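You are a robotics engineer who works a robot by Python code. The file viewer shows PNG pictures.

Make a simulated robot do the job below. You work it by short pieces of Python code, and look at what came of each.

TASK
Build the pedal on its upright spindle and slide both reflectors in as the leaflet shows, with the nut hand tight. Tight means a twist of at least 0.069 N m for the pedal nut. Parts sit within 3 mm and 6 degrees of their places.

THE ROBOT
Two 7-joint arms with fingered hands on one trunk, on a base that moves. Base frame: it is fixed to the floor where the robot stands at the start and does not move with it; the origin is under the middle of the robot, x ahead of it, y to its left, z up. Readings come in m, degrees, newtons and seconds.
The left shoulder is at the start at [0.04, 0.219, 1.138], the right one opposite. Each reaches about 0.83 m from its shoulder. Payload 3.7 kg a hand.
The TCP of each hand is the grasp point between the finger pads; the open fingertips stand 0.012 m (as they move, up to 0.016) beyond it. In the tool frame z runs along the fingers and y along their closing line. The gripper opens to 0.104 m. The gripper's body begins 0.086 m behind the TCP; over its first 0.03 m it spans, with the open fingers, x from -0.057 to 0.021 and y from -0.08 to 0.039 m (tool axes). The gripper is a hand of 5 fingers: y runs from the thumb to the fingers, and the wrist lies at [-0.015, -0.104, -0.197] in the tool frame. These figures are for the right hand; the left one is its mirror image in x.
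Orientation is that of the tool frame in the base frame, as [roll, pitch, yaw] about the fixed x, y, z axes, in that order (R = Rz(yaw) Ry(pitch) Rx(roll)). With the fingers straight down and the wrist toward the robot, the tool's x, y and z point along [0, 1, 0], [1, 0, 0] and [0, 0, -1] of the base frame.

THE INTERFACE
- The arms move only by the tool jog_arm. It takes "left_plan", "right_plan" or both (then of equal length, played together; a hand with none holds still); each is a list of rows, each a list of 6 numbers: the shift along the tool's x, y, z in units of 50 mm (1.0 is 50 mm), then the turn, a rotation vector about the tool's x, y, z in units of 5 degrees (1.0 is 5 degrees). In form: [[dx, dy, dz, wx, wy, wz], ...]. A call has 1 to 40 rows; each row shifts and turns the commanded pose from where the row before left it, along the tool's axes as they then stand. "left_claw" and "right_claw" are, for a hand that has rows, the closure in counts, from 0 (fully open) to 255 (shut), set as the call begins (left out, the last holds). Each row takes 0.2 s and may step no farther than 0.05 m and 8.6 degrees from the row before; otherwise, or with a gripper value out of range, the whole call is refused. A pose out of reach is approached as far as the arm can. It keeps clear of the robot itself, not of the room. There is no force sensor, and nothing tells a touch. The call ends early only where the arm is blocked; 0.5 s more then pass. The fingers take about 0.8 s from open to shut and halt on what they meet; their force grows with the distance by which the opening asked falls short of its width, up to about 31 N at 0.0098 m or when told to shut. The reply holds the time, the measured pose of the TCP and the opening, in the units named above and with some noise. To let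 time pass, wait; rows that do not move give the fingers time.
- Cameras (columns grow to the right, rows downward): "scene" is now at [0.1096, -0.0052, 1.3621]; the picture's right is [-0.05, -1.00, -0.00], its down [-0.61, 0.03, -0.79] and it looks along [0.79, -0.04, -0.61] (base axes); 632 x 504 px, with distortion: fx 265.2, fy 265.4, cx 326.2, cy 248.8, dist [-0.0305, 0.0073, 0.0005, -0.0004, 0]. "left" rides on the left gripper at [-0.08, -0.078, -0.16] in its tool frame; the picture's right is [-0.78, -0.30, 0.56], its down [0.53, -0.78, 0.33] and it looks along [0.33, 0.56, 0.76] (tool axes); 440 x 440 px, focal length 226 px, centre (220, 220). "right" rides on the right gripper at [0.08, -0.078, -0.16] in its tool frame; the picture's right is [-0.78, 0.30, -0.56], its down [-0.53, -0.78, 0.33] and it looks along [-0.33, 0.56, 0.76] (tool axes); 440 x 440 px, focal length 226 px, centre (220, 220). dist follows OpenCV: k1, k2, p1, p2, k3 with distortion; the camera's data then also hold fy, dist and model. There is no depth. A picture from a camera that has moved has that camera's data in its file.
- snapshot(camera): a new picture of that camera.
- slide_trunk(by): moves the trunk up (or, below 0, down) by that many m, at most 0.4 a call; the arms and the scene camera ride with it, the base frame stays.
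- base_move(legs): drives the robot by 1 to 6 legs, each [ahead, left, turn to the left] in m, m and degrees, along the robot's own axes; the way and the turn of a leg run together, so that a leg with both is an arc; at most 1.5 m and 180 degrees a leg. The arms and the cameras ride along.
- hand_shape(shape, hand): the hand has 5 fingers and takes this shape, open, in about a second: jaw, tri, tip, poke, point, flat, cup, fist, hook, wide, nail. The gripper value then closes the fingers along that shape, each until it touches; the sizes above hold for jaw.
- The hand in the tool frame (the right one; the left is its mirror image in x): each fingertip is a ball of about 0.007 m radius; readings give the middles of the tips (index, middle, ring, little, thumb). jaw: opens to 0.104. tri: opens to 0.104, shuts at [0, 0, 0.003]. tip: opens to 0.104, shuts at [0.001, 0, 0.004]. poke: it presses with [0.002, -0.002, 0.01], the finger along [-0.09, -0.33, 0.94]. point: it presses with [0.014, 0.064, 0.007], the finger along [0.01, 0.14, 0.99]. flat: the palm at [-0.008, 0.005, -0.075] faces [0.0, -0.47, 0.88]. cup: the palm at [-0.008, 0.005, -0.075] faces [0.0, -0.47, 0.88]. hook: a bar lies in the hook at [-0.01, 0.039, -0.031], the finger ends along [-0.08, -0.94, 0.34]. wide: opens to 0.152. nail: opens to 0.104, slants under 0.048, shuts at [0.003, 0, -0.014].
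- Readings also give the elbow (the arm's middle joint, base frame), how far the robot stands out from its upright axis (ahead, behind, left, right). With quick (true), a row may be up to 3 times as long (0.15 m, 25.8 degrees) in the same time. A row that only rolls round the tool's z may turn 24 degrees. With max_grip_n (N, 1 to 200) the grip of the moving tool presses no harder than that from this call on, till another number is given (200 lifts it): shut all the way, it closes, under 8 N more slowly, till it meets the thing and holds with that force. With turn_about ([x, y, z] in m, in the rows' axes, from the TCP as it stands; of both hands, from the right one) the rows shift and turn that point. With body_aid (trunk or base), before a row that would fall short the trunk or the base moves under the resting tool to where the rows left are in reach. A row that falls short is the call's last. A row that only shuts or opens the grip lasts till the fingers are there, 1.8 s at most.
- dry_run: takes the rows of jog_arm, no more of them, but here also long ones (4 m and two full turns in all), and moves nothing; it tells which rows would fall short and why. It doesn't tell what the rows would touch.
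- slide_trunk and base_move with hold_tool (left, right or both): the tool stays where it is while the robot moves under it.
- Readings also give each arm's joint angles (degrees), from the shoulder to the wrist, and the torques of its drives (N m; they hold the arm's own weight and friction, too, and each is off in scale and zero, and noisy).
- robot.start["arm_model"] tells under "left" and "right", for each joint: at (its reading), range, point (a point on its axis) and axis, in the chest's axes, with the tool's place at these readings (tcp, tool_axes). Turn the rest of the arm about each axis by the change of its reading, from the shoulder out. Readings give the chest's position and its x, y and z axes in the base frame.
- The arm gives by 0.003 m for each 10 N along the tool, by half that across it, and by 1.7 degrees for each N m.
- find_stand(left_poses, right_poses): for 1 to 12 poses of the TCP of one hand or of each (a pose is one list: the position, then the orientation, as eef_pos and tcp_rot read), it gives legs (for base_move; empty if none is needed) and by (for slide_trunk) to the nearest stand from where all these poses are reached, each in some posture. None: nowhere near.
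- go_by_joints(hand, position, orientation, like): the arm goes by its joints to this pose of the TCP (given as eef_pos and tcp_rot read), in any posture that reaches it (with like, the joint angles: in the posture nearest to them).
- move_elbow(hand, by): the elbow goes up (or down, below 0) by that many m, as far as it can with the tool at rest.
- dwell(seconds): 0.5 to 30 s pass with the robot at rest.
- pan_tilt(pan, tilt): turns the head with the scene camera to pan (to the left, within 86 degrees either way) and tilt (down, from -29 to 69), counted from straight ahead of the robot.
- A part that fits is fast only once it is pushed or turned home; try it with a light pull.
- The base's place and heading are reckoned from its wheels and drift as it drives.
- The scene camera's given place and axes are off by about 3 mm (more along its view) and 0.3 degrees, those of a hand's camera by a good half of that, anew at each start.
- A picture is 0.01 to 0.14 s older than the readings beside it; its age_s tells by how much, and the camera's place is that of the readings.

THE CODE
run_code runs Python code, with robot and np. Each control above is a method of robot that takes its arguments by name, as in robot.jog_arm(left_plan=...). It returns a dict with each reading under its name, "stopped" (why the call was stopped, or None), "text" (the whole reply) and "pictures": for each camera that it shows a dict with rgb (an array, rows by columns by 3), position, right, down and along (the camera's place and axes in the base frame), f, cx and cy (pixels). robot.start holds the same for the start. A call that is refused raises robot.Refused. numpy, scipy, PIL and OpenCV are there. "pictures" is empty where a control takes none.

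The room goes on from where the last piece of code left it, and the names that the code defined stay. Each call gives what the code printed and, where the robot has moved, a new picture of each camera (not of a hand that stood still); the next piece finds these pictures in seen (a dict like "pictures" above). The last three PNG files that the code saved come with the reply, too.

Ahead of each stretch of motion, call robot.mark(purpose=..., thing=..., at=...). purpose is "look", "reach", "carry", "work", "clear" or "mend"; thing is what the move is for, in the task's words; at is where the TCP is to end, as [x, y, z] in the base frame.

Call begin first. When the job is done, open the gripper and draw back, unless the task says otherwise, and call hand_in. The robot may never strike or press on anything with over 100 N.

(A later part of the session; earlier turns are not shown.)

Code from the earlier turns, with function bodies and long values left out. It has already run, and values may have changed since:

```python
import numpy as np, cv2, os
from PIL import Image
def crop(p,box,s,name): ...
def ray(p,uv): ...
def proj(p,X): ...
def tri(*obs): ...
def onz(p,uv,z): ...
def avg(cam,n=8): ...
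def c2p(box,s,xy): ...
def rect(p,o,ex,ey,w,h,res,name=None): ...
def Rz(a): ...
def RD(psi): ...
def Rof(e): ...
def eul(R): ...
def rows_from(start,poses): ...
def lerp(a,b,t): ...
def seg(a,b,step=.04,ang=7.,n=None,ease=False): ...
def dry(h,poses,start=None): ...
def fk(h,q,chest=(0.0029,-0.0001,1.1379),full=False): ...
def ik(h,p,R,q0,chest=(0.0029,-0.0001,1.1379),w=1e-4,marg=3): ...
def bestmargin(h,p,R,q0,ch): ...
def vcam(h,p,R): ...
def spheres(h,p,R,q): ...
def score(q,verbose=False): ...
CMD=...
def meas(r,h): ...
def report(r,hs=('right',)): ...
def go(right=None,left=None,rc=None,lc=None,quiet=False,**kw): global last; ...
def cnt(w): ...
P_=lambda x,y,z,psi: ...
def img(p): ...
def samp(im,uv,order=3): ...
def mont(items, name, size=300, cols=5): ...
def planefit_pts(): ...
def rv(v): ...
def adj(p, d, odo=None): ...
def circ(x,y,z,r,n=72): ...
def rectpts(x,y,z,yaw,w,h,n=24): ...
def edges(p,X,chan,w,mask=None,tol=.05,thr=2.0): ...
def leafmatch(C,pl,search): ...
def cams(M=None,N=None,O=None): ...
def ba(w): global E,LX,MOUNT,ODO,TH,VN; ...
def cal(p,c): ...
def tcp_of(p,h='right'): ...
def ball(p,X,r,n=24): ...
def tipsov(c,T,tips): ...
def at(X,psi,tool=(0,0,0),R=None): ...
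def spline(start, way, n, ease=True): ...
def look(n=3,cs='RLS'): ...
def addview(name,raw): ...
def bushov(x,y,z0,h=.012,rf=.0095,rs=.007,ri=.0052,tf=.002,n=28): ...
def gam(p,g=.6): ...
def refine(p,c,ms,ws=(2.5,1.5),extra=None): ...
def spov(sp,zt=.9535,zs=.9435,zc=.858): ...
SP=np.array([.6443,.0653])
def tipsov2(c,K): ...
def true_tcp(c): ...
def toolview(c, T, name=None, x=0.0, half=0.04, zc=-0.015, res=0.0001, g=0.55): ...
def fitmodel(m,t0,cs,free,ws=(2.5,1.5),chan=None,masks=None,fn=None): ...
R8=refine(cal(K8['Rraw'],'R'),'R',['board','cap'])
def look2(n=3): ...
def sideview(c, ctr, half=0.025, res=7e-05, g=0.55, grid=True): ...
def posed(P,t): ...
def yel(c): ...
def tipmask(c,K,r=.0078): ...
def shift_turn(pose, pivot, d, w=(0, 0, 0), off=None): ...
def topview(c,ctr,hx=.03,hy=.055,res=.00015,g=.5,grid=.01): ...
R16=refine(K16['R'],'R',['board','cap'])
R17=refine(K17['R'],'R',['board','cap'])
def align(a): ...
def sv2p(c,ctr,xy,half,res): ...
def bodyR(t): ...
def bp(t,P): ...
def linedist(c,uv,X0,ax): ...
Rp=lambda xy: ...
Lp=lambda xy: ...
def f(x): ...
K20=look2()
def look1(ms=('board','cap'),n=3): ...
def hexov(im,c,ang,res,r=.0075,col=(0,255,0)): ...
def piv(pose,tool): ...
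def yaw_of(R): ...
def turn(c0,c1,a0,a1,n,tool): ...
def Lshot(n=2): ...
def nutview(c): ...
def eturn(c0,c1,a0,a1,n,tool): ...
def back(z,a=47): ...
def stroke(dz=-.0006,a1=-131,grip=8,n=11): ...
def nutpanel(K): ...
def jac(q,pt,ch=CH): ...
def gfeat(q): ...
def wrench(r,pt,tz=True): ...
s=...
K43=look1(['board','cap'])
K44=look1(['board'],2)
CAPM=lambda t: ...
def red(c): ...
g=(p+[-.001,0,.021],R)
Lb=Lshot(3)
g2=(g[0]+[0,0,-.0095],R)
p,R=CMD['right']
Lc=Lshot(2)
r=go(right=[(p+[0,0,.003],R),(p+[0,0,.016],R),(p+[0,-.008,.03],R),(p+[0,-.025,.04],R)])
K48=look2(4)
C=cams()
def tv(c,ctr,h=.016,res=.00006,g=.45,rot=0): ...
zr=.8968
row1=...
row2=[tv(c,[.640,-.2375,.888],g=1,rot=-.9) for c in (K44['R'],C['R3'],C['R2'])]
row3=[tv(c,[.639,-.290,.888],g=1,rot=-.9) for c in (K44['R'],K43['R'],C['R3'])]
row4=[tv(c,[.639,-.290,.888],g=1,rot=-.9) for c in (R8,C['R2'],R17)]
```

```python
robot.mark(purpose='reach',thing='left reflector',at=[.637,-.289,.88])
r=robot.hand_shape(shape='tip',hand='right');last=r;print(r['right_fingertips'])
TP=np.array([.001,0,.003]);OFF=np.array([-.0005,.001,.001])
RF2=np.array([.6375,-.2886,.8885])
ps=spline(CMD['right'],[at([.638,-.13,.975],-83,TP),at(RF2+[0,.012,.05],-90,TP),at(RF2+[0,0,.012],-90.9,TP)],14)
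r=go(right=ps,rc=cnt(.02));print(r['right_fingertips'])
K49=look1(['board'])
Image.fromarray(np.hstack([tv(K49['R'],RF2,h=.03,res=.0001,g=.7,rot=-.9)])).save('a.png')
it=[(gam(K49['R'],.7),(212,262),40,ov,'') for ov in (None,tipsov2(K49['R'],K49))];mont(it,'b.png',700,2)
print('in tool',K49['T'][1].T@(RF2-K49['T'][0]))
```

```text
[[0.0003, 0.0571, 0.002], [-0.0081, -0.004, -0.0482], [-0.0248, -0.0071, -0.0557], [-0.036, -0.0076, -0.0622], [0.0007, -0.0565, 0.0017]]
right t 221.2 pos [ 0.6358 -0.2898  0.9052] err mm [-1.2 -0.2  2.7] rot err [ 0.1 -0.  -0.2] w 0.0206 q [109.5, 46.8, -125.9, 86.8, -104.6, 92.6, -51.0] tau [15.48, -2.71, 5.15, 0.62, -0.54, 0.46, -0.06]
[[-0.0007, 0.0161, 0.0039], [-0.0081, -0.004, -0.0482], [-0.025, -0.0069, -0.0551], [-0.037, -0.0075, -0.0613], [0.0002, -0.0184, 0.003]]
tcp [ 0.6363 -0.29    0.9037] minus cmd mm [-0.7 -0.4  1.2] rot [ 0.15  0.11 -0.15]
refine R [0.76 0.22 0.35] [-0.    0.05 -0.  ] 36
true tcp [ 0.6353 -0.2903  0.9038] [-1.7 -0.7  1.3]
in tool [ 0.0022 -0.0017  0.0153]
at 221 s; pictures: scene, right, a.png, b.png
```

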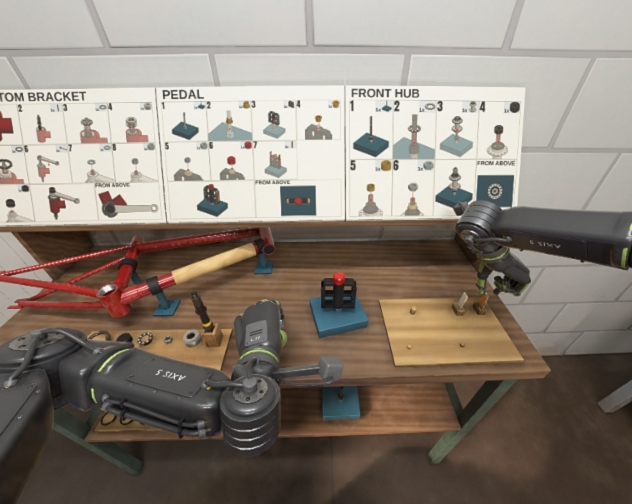

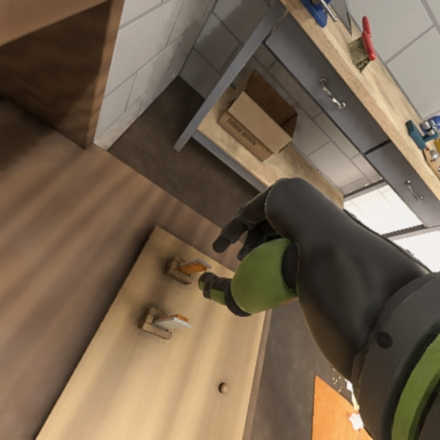

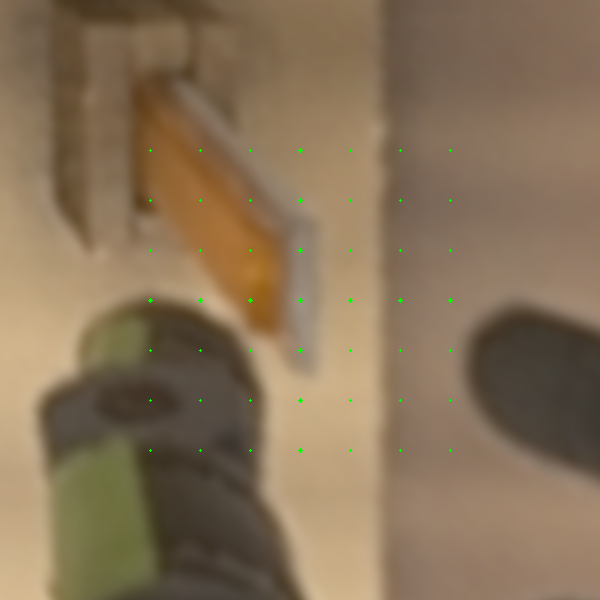

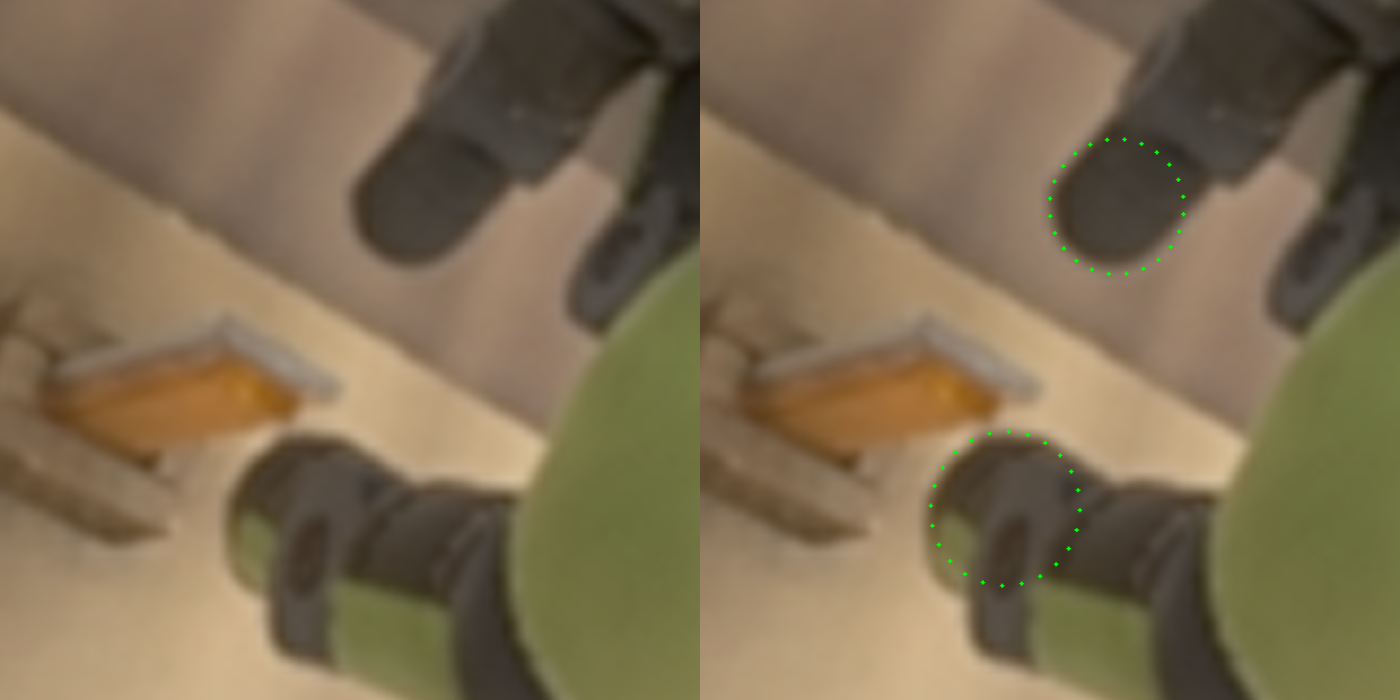

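```python
import inspect
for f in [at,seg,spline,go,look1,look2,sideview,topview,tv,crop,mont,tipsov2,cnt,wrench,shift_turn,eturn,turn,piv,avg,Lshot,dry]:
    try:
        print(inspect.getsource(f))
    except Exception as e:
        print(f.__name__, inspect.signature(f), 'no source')
print(CMD, OFF, TP, RF2)
```

```text
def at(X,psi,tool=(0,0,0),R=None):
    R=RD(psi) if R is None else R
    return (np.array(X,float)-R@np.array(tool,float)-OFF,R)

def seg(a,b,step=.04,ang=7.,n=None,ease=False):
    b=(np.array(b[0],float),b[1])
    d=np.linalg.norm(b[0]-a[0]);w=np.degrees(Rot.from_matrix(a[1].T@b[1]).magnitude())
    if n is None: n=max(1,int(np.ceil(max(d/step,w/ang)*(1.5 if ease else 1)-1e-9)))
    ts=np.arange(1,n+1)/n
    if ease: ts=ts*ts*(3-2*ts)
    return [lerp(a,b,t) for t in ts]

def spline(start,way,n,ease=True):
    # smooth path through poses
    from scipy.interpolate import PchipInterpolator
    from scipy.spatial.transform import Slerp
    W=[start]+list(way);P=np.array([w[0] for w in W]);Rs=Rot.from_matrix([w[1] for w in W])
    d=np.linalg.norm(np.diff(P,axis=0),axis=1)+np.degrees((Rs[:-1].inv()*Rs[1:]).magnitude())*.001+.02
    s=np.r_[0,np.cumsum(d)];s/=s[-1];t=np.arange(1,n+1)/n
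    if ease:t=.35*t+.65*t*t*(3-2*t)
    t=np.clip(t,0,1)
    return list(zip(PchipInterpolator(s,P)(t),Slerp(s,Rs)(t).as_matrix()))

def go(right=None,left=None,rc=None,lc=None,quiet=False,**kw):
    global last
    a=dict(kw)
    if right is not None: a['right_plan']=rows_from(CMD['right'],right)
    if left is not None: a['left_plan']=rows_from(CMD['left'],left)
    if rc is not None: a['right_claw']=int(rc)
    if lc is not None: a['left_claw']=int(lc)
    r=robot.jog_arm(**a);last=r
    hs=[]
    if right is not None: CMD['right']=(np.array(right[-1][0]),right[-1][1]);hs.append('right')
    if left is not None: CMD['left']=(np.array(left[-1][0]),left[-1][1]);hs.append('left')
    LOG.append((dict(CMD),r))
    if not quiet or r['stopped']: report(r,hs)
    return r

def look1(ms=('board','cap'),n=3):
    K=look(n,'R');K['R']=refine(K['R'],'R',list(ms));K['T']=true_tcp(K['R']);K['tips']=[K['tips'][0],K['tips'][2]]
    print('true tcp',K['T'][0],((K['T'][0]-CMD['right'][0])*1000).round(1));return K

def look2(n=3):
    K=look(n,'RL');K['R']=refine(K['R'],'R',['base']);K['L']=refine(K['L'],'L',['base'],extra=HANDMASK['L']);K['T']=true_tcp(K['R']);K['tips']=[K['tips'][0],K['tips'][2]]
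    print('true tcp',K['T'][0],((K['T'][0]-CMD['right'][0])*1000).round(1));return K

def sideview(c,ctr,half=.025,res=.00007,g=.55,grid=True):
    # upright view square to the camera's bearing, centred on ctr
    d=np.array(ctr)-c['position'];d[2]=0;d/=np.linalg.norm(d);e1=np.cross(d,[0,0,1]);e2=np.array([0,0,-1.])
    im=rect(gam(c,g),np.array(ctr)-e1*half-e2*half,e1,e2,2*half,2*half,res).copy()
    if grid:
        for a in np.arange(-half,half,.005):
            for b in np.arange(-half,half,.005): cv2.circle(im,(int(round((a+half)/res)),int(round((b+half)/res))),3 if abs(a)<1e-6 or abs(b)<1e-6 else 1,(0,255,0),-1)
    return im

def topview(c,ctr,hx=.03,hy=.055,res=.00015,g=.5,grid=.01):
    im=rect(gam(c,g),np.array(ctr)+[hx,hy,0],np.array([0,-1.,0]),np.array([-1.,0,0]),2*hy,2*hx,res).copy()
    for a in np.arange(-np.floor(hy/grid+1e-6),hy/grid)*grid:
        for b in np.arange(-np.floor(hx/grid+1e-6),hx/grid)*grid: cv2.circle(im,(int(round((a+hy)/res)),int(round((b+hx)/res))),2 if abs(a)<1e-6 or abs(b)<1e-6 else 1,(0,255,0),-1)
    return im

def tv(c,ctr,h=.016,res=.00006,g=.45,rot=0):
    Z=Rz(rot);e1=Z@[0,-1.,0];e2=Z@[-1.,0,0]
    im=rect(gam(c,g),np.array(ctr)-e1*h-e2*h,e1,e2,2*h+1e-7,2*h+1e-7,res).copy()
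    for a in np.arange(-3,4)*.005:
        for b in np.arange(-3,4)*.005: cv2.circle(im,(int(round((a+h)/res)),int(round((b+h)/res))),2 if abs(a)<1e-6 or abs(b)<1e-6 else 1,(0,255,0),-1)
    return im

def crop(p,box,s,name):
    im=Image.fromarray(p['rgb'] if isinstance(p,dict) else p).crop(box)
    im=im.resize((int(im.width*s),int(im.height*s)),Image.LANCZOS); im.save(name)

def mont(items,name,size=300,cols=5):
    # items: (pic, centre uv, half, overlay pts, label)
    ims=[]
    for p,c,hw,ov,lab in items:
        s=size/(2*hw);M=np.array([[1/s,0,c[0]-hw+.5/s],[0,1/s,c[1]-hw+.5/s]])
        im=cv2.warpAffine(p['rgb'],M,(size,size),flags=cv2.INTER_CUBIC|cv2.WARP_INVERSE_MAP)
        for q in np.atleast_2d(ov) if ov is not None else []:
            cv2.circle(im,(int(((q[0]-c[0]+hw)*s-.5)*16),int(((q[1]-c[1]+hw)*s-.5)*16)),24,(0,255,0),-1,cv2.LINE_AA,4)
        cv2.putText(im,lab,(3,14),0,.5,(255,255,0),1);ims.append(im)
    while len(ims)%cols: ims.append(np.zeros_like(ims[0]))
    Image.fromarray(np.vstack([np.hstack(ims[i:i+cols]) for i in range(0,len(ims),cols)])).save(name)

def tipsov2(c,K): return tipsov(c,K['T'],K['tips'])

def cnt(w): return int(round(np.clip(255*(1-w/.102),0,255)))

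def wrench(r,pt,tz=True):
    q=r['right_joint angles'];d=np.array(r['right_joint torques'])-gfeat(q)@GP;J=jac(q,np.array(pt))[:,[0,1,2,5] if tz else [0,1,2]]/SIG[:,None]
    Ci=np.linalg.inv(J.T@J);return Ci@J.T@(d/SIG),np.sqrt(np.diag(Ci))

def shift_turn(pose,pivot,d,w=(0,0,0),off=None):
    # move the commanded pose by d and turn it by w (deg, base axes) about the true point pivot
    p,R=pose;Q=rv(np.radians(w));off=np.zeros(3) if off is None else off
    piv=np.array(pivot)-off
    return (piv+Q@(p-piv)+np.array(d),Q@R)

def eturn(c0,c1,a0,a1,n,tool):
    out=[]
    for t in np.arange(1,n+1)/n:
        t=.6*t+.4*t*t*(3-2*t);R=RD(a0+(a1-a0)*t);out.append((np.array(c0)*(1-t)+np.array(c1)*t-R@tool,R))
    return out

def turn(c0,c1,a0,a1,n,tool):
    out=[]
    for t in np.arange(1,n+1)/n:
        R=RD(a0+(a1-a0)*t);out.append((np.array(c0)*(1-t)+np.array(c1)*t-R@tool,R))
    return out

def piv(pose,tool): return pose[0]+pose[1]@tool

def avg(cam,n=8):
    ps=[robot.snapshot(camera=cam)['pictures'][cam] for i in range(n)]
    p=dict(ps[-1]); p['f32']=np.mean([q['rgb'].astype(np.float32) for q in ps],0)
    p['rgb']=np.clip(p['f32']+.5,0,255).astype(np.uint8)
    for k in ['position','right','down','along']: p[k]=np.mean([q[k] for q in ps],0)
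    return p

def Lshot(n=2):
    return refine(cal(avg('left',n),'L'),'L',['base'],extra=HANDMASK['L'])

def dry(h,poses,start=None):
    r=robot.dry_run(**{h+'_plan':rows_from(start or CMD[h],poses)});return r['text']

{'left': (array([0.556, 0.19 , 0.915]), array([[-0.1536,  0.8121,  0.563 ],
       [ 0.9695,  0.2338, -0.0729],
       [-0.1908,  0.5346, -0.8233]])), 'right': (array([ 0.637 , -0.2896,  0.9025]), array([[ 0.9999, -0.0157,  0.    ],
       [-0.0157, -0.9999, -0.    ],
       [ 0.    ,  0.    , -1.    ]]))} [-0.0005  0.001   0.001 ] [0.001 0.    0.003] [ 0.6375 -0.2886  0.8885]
at 221 s; pictures: none, as the robot has not moved
```

```python
K50=look1(['board'])
c=K50['R']
Image.fromarray(cv2.resize(tipsov2(c,K50) if not isinstance(tipsov2(c,K50),dict) else tipsov2(c,K50)['rgb'],None,fx=2,fy=2,interpolation=cv2.INTER_CUBIC)).save('a.png')
Image.fromarray(np.hstack([topview(c,[0.6375,-0.2895,0.8885],.025,.025,.00006,.5,.005),sideview(c,[0.6375,-0.2895,0.875],.035,.000084)[:833]][:1])).save('b.png')
s=avg('scene',3);Image.fromarray(cv2.resize(s['rgb'],None,fx=2,fy=2,interpolation=cv2.INTER_CUBIC)).save('c.png')
print(c['position'],K50['tips'])
```

```text
tcp [ 0.6363 -0.29    0.9037] minus cmd mm [-0.7 -0.4  1.2] rot [ 0.15  0.11 -0.15]
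refine R [0.76 0.21 0.34] [-0.    0.05 -0.  ] 36
true tcp [ 0.6353 -0.2903  0.9038] [-1.7 -0.7  1.3]
Traceback (most recent call last):
  File "code90", line 4, in <module>
    Image.fromarray(cv2.resize(tipsov2(c,K50) if not isinstance(tipsov2(c,K50),dict) else tipsov2(c,K50)['rgb'],None,fx=2,fy=2,interpolation=cv2.INTER_CUBIC)).save('a.png')
    ~~~~~~~~~~~~~~~~~~~~~~~~~~~~~~~~~~~~~~~~~~~~~~~~~~~~~~~~~~~~~~~~~~~~~~~~~~~~~~~~~~~~~~~~~~~~~~~~~~~~~~~~~~~~~~~~~~~~~~~~~~~~~~~~~~~~~~~~~~~~~~~~~~~~~~~~~~~~~~~^^^^^^^^^
OSError: cannot write mode F as PNG
at 221 s; pictures: none, as the robot has not moved
```

```python
Image.fromarray(cv2.resize(gam(c,.6)['rgb'],None,fx=2,fy=2,interpolation=cv2.INTER_CUBIC)).save('a.png')
Image.fromarray(np.hstack([topview(c,[0.6375,-0.2895,0.8885],.025,.025,.0000625,.5,.005)[:800,:800],sideview(c,[0.6375,-0.2895,0.875],.035,.0000875)[:800,:800]])).save('b.png')
s=avg('scene',3);Image.fromarray(cv2.resize(s['rgb'],None,fx=2,fy=2,interpolation=cv2.INTER_CUBIC)).save('c.png')
print(c['position'],K50['tips'])
```

```text
[ 0.7177 -0.2123  1.0645] [[-0.0007, 0.0161, 0.0039], [0.0002, -0.0184, 0.003]]
at 221 s; pictures: a.png, b.png, c.png
```

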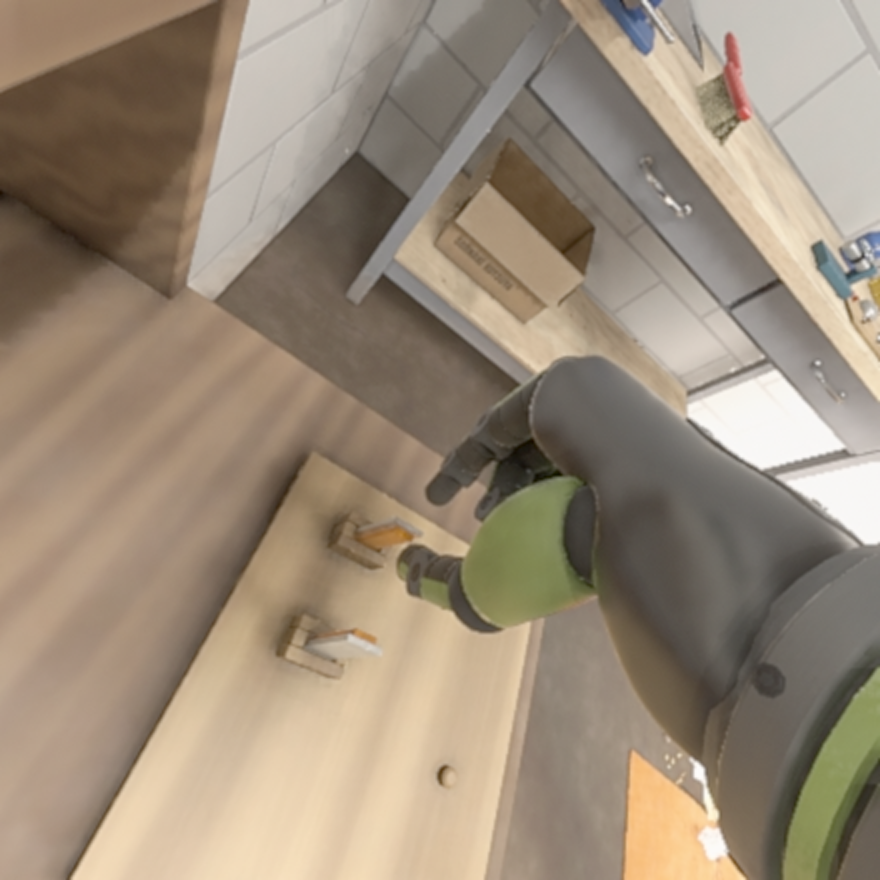

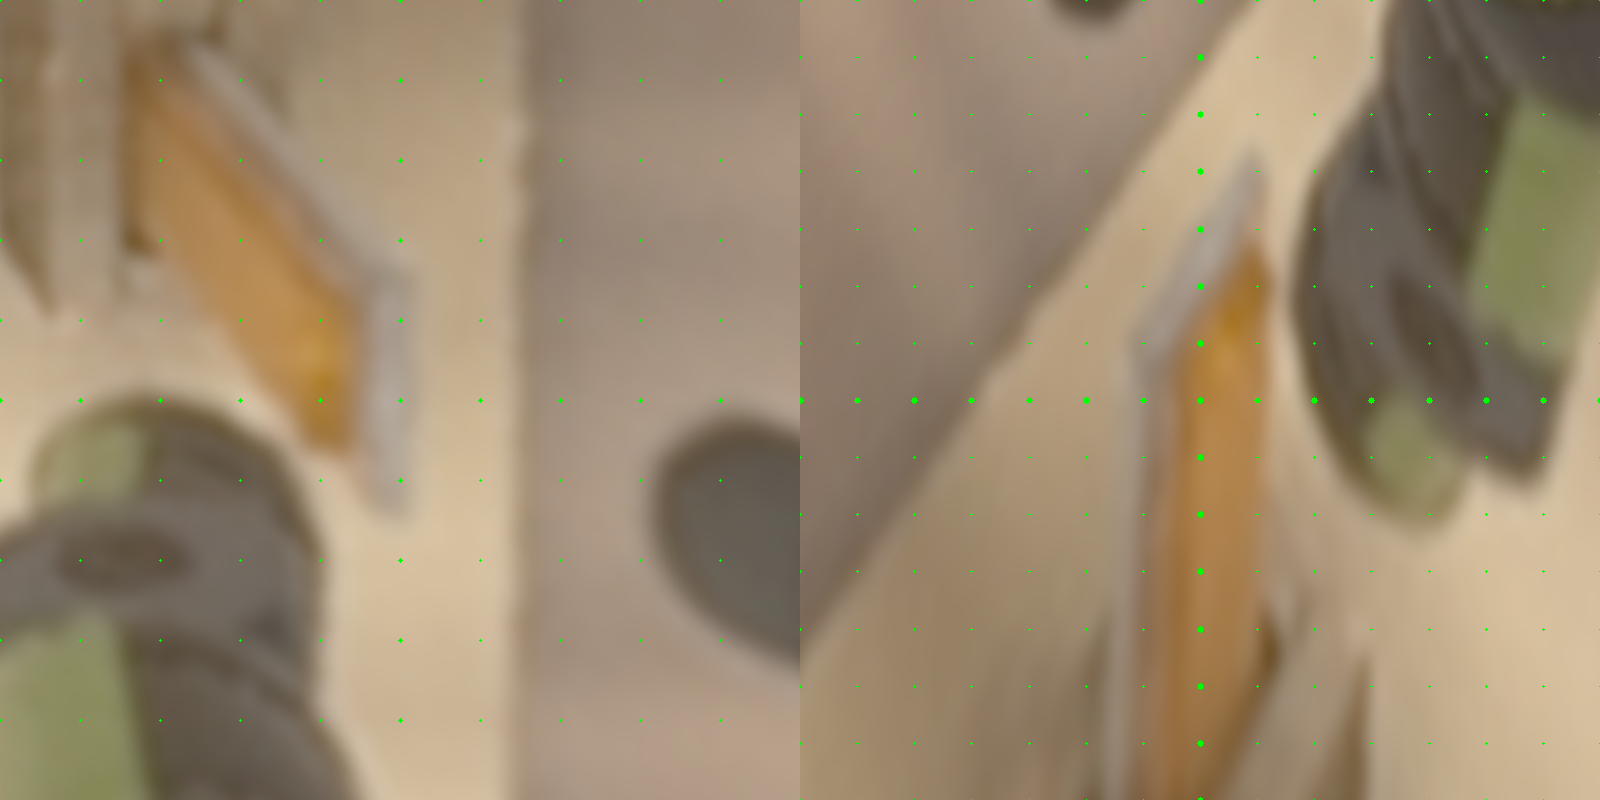

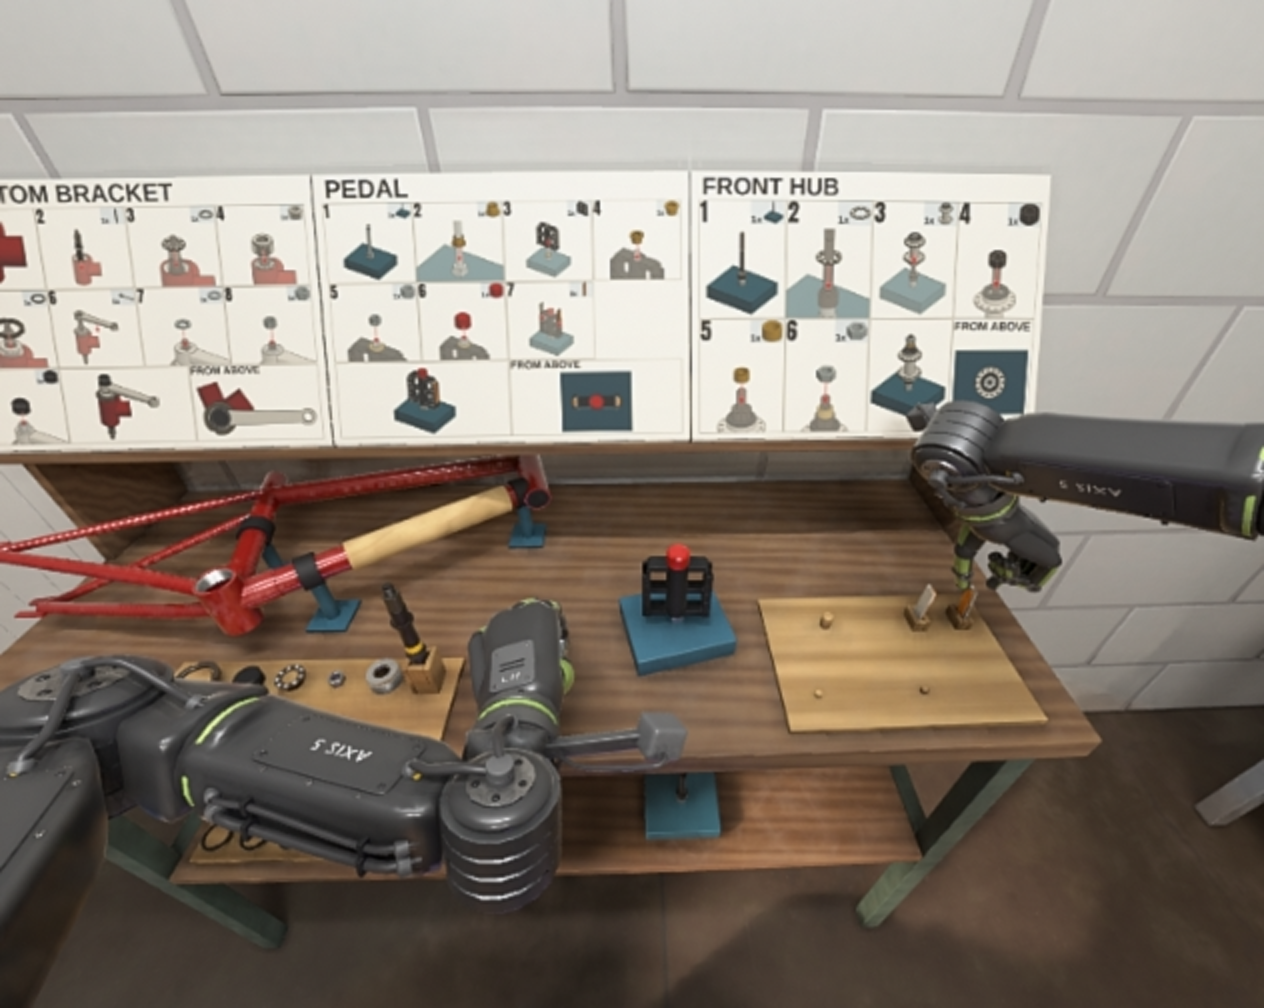

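```python
robot.mark(purpose='reach',thing='left reflector',at=[0.638,-0.288,0.882])
p0=CMD['right']
tgt=(p0[0]+np.array([.0022,.0020,-.0218]),p0[1])
r=go(right=spline(p0,[(p0[0]+np.array([.002,.0018,-.008]),p0[1]),tgt],4))
K51=look1(['board']);c=K51['R']
print({k:v for k,v in r.items() if 'tip' in k.lower() and 'right' in k})
T=K51['T']
ov=tipsov2(c,K51)
mont([(c,proj(c,np.array([[0.638,-0.288,0.875]]))[0],45,ov,'R'),(c,proj(c,np.array([[0.638,-0.288,0.875]]))[0],45,None,'R')],'a.png',800,2)
Image.fromarray(np.hstack([topview(c,[0.6375,-0.2895,0.8885],.025,.025,.0000625,.5,.005)[:800,:800],sideview(c,[0.6375,-0.2895,0.875],.035,.0000875)[:800,:800]])).save('b.png')
```

```text
right t 222.4 pos [ 0.6389 -0.2866  0.8811] err mm [-0.3  1.   0.4] rot err [ 0.1 -0.  -0.2] w 0.0206 q [106.6, 45.7, -126.1, 85.6, -105.3, 90.5, -49.6] tau [15.83, -2.08, 5.17, 0.41, -0.67, 0.39, -0.03]
tcp [ 0.6376 -0.2878  0.8823] minus cmd mm [-1.6 -0.2  1.6] rot [ 0.13  0.07 -0.24]
refine R [-0.64  0.38 -0.01] [-0.03 -0.03  0.02] 33
true tcp [ 0.6379 -0.2872  0.8818] [-1.3  0.4  1.1]
{'right_fingertips': [[-0.0007, 0.0161, 0.0039], [-0.0081, -0.004, -0.0482], [-0.025, -0.0069, -0.0551], [-0.037, -0.0075, -0.0613], [0.0002, -0.0184, 0.003]]}
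Traceback (most recent call last):
  File "code92", line 10, in <module>
    mont([(c,proj(c,np.array([[0.638,-0.288,0.875]]))[0],45,ov,'R'),(c,proj(c,np.array([[0.638,-0.288,0.875]]))[0],45,None,'R')],'a.png',800,2)
    ~~~~^^^^^^^^^^^^^^^^^^^^^^^^^^^^^^^^^^^^^^^^^^^^^^^^^^^^^^^^^^^^^^^^^^^^^^^^^^^^^^^^^^^^^^^^^^^^^^^^^^^^^^^^^^^^^^^^^^^^^^^^^^^^^^^^^^^^^^^
  File "code16", line 10, in mont
    s=size/(2*hw);M=np.array([[1/s,0,c[0]-hw+.5/s],[0,1/s,c[1]-hw+.5/s]])
                                     ~^^^
IndexError: invalid index to scalar variable.
at 222 s; pictures: scene, right
```

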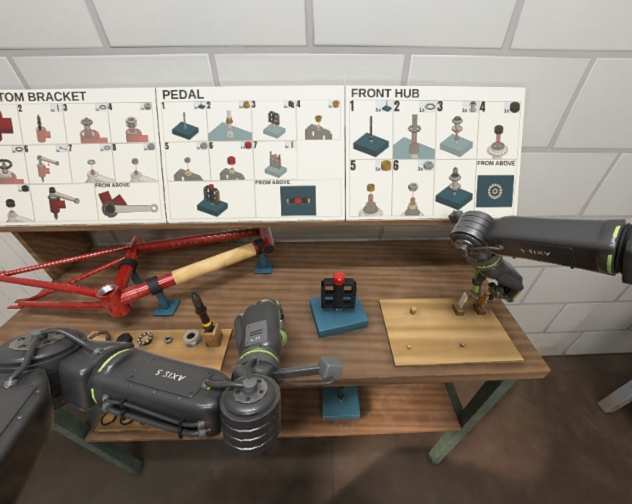

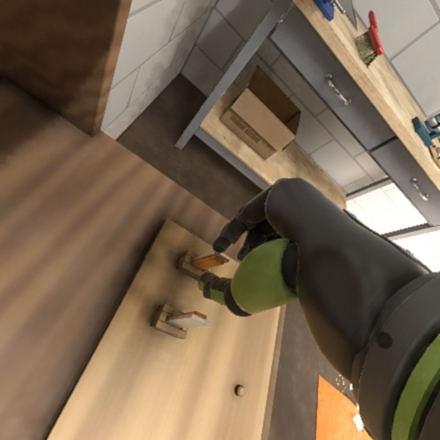

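```python
pc=proj(c,np.array([0.638,-0.288,0.875]))
mont([(c,pc,45,ov,'R'),(c,pc,45,None,'R')],'a.png',800,2)
Image.fromarray(np.hstack([topview(c,[0.6375,-0.2895,0.8885],.025,.025,.0000625,.5,.005)[:800,:800],sideview(c,[0.6375,-0.2895,0.875],.035,.0000875)[:800,:800]])).save('b.png')
print(c['position'])
```

```text
[ 0.7201 -0.2095  1.0426]
at 222 s; pictures: a.png, b.png
```

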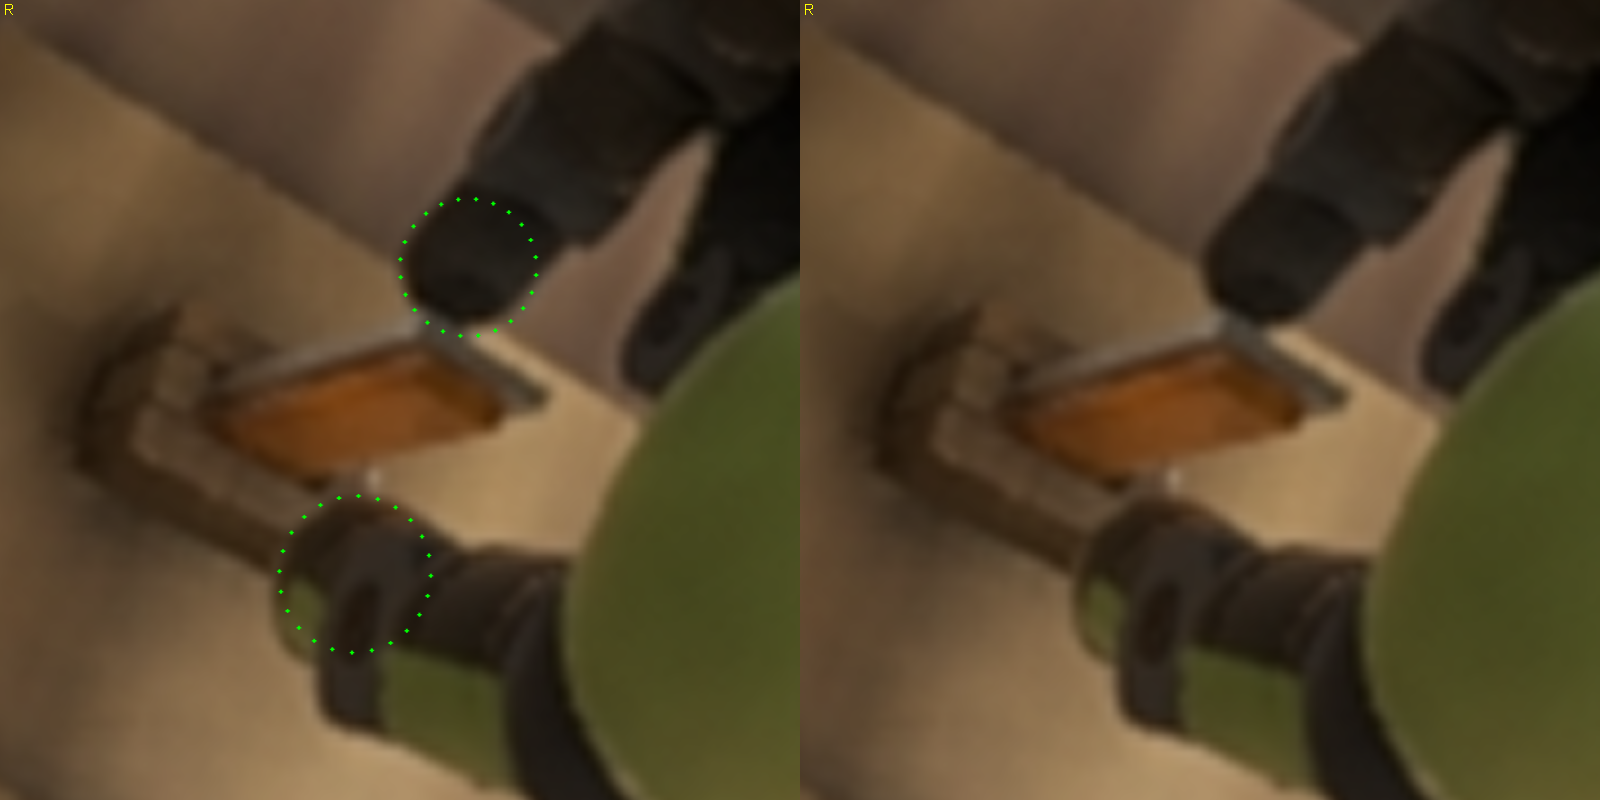

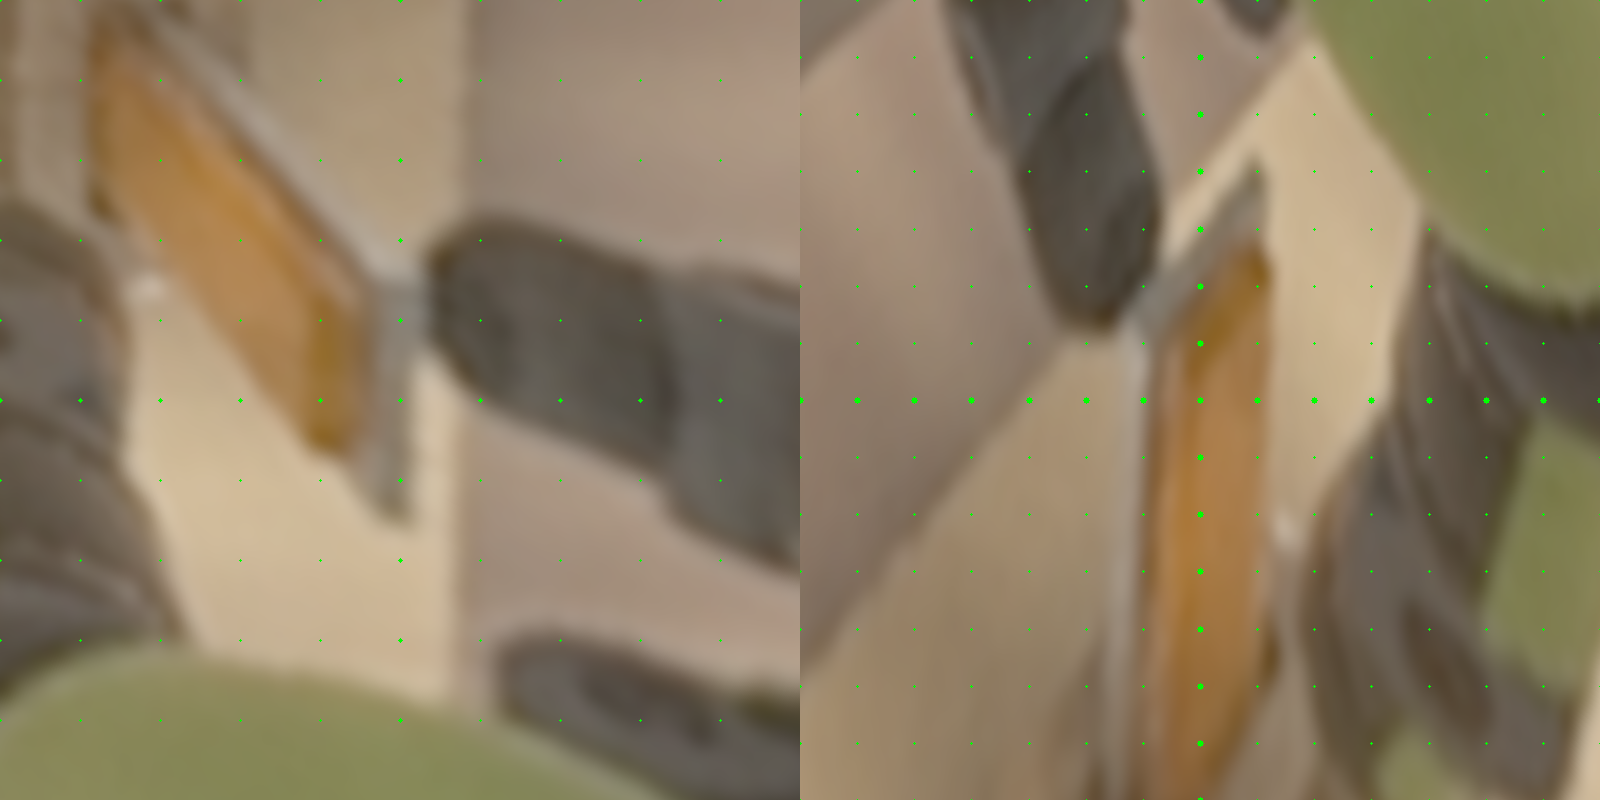

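```python
p0=CMD['right']
r=go(right=[(p0[0]+np.array([0,-.0008,0]),p0[1])]*3,rc=255,max_grip_n=12)
r=robot.dwell(seconds=.5);report(r,['right']);print(r['right_fingertips'])
K52=look1(['board']);c=K52['R'];ov=tipsov2(c,K52)
pc=proj(c,np.array([0.638,-0.288,0.875]))
mont([(gam(c,.6),pc,45,ov,'R'),(gam(c,.6),pc,45,None,'R')],'a.png',800,2)
Image.fromarray(np.hstack([topview(c,[0.6375,-0.2895,0.8885],.025,.025,.0000625,.5,.005)[:800,:800],sideview(c,[0.6375,-0.2895,0.875],.035,.0000875)[:800,:800]])).save('b.png')
```

```text
right t 224.1 pos [ 0.6384 -0.2876  0.8816] err mm [-0.8  0.8  0.9] rot err [ 0.   0.2 -0.2] w 0.0033 q [106.7, 45.8, -126.1, 85.5, -105.4, 90.6, -49.7] tau [16.27, -2.61, 5.07, 0.83, -0.51, 0.38, -0.12]
right t 224.6 pos [ 0.6385 -0.2876  0.8816] err mm [-0.7  0.8  0.9] rot err [ 0.   0.2 -0.2] w 0.0028 q [106.7, 45.7, -126.1, 85.5, -105.4, 90.6, -49.7] tau [16.32, -2.31, 4.99, 0.76, -0.51, 0.28, -0.01]
[[0.0008, 0.008, 0.0035], [-0.0074, -0.0049, -0.0577], [-0.0245, -0.0066, -0.0637], [-0.0361, -0.0055, -0.0691], [-0.0006, -0.0073, 0.0035]]
tcp [ 0.6381 -0.2875  0.8821] minus cmd mm [-1.1  0.9  1.4] rot [ 0.18  0.09 -0.31]
refine R [ 0.27 -0.25  0.39] [0.02 0.02 0.02] 34
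true tcp [ 0.6379 -0.2881  0.8821] [-1.3  0.3  1.4]
at 225 s; pictures: scene, right, a.png, b.png
```

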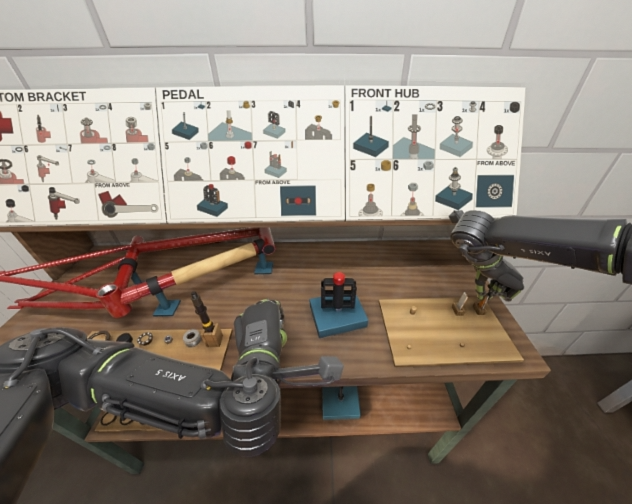

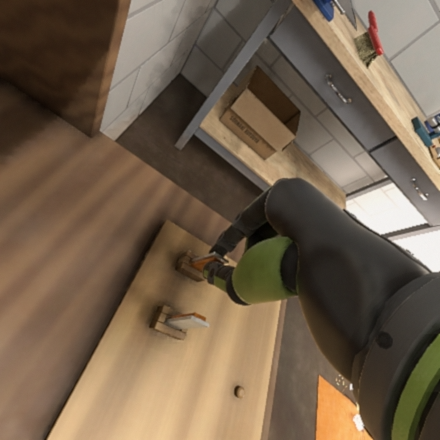

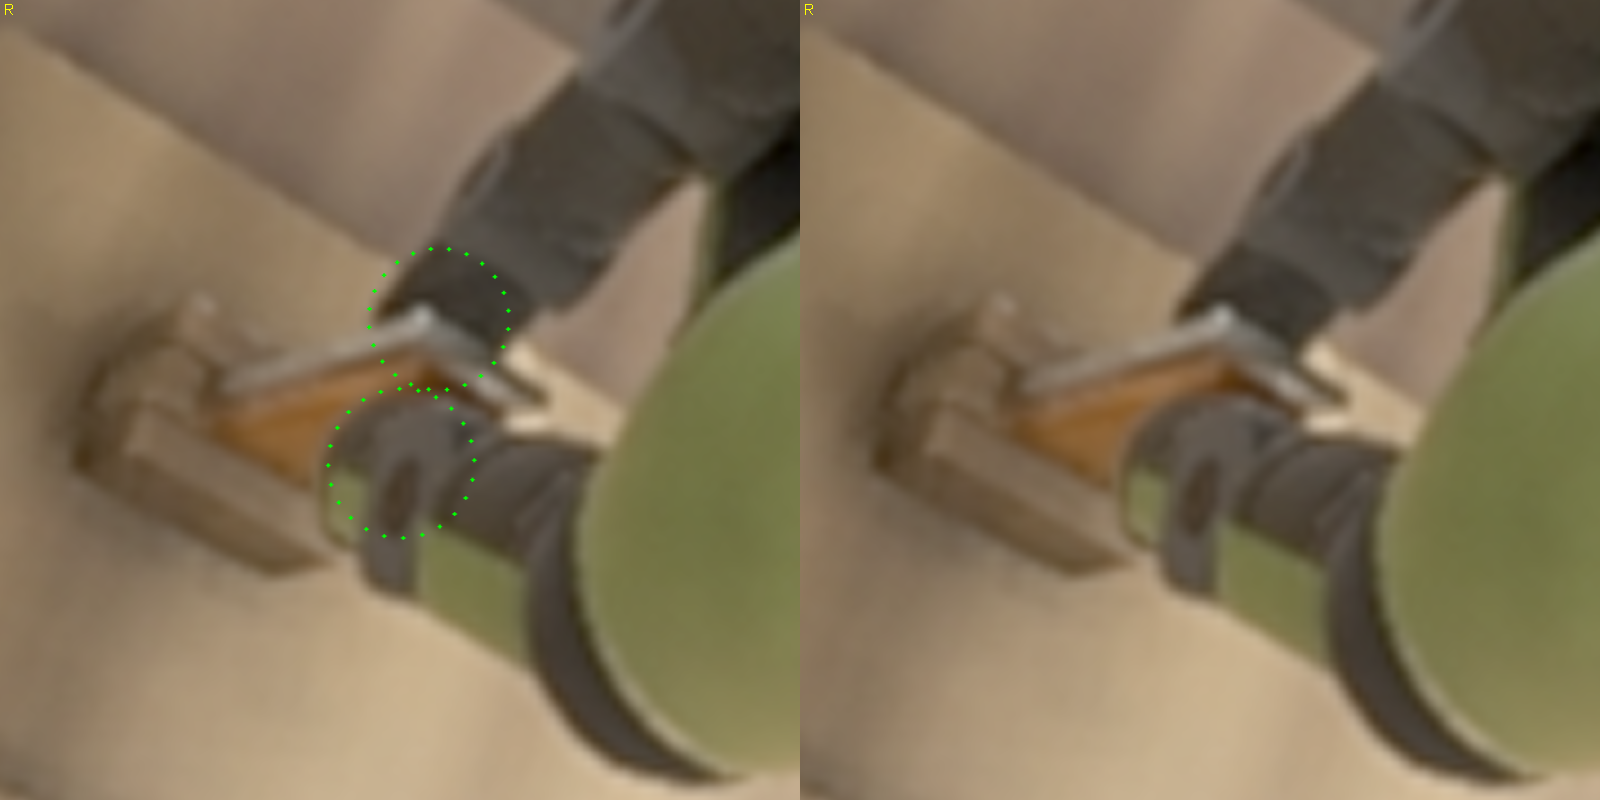

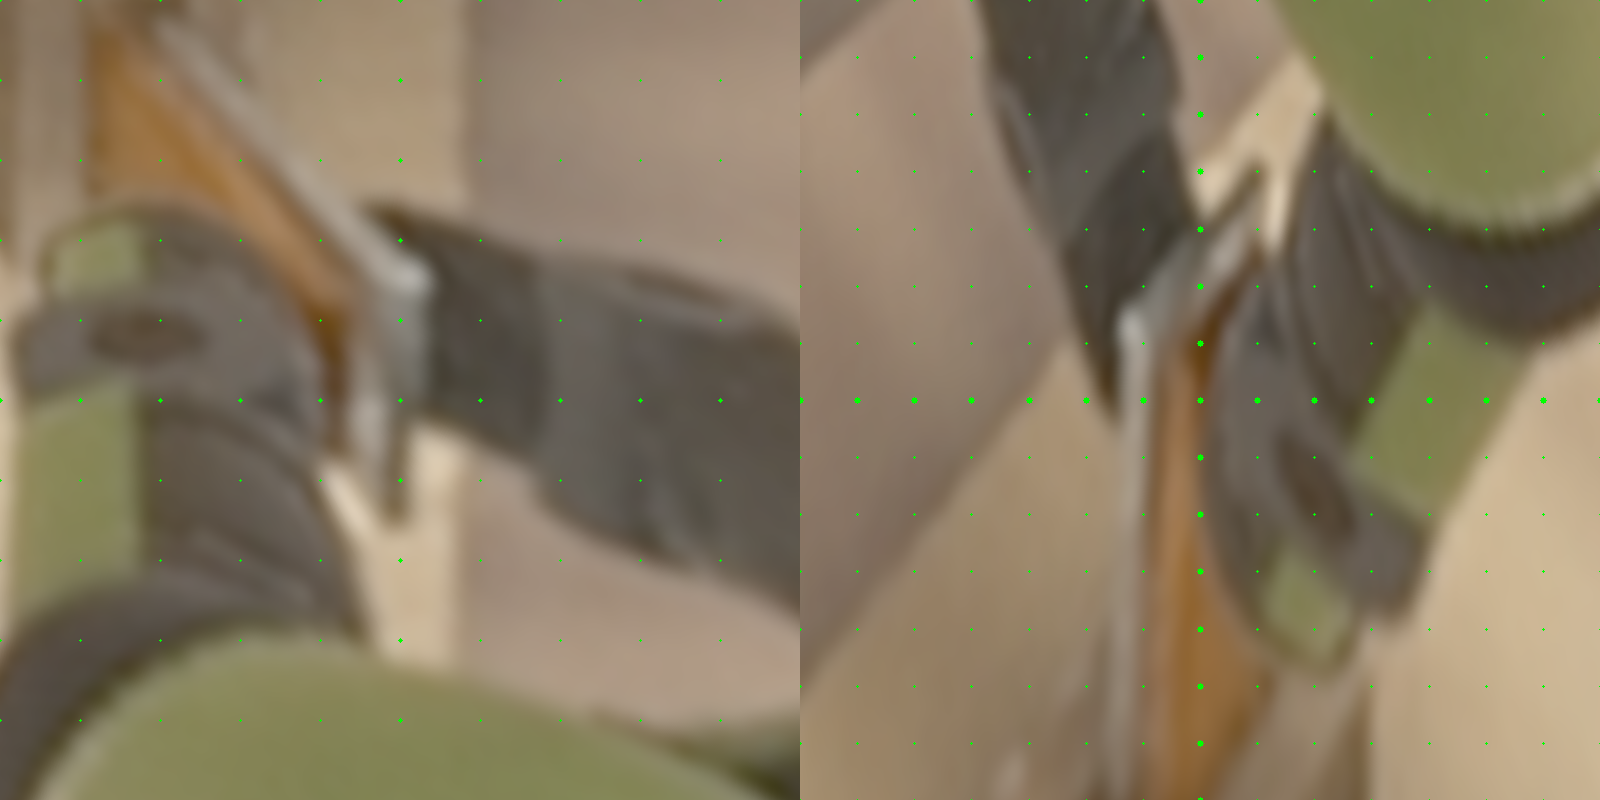

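```python
robot.mark(purpose='carry',thing='left reflector',at=[0.646,0.103,0.985])
p0=CMD['right']
r=go(right=[(p0[0]+np.array([0,0,z]),p0[1]) for z in (.004,.011,.021,.032,.04)])
print(r['right_fingertips'])
K53=look1(['board']);c=K53['R'];ov=tipsov2(c,K53)
def rfmodel(pose,L=.060):
    # pose: (centre of the plate's top edge, R with x along width, y toward lens, z up)
    p,R=pose;E=[]
    def box(x,y0,y1,z0,z1):
        V=[np.array([a,b,d]) for a in(-x,x) for b in (y0,y1) for d in (z0,z1)]
        for i in range(8):
            for j in range(i):
                if bin(i^j).count('1')==1:E.append((p+R@V[i],p+R@V[j]))
    box(.008,-.0015,.0015,-L,0);box(.0055,.0015,.0048,-L+.002,-.002)
    return E
def drawE(c,ctr,hw,E,size=800,g=.6,col=(0,255,0)):
    pc=proj(c,np.array(ctr));s=size/(2*hw);M=np.array([[1/s,0,pc[0]-hw+.5/s],[0,1/s,pc[1]-hw+.5/s]])
    im=cv2.warpAffine(gam(c,g)['rgb'],M,(size,size),flags=cv2.INTER_CUBIC|cv2.WARP_INVERSE_MAP)
    for a,b in E:
        q=[(proj(c,x)-pc+hw)*s-.5 for x in (a,b)]
        cv2.line(im,tuple(int(v*16) for v in q[0]),tuple(int(v*16) for v in q[1]),col,1,cv2.LINE_AA,4)
    return im
T52=K52['T'];T=K53['T']
top0=np.array([.6377,-.2888,.8885]);R0=Rz(-.9)
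rel=(T52[1].T@(top0-T52[0]),T52[1].T@R0);print(rel)
pose=(T[0]+T[1]@rel[0],T[1]@rel[1])
ctr=pose[0]-[0,0,.02]
Image.fromarray(np.hstack([drawE(c,ctr,35,rfmodel(pose)),drawE(c,ctr,35,[])])).save('a.png')
```

```text
right t 226.0 pos [ 0.6378 -0.2865  0.9219] err mm [-1.4  1.9  1.2] rot err [ 0.2  0.1 -0.2] w 0.0028 q [110.9, 46.6, -124.7, 86.5, -103.9, 94.6, -52.4] tau [15.49, -2.82, 4.95, -0.03, -0.58, 0.42, -0.09]
[[0.0008, 0.008, 0.0035], [-0.008, -0.0024, -0.059], [-0.0248, -0.0052, -0.0658], [-0.0372, -0.0056, -0.0707], [-0.0006, -0.0073, 0.0035]]
tcp [ 0.638  -0.2876  0.9222] minus cmd mm [-1.2  0.8  1.5] rot [ 0.25  0.13 -0.16]
refine R [0.18 0.17 0.36] [-0.    0.01  0.02] 35
true tcp [ 0.6376 -0.2877  0.922 ] [-1.6  0.7  1.3]
(array([-0.0002,  0.0007, -0.0064]), array([[ 1.    , -0.0055, -0.0015],
       [-0.0055, -1.    , -0.0025],
       [-0.0015,  0.0025, -1.    ]]))
at 226 s; pictures: scene, right, a.png
```

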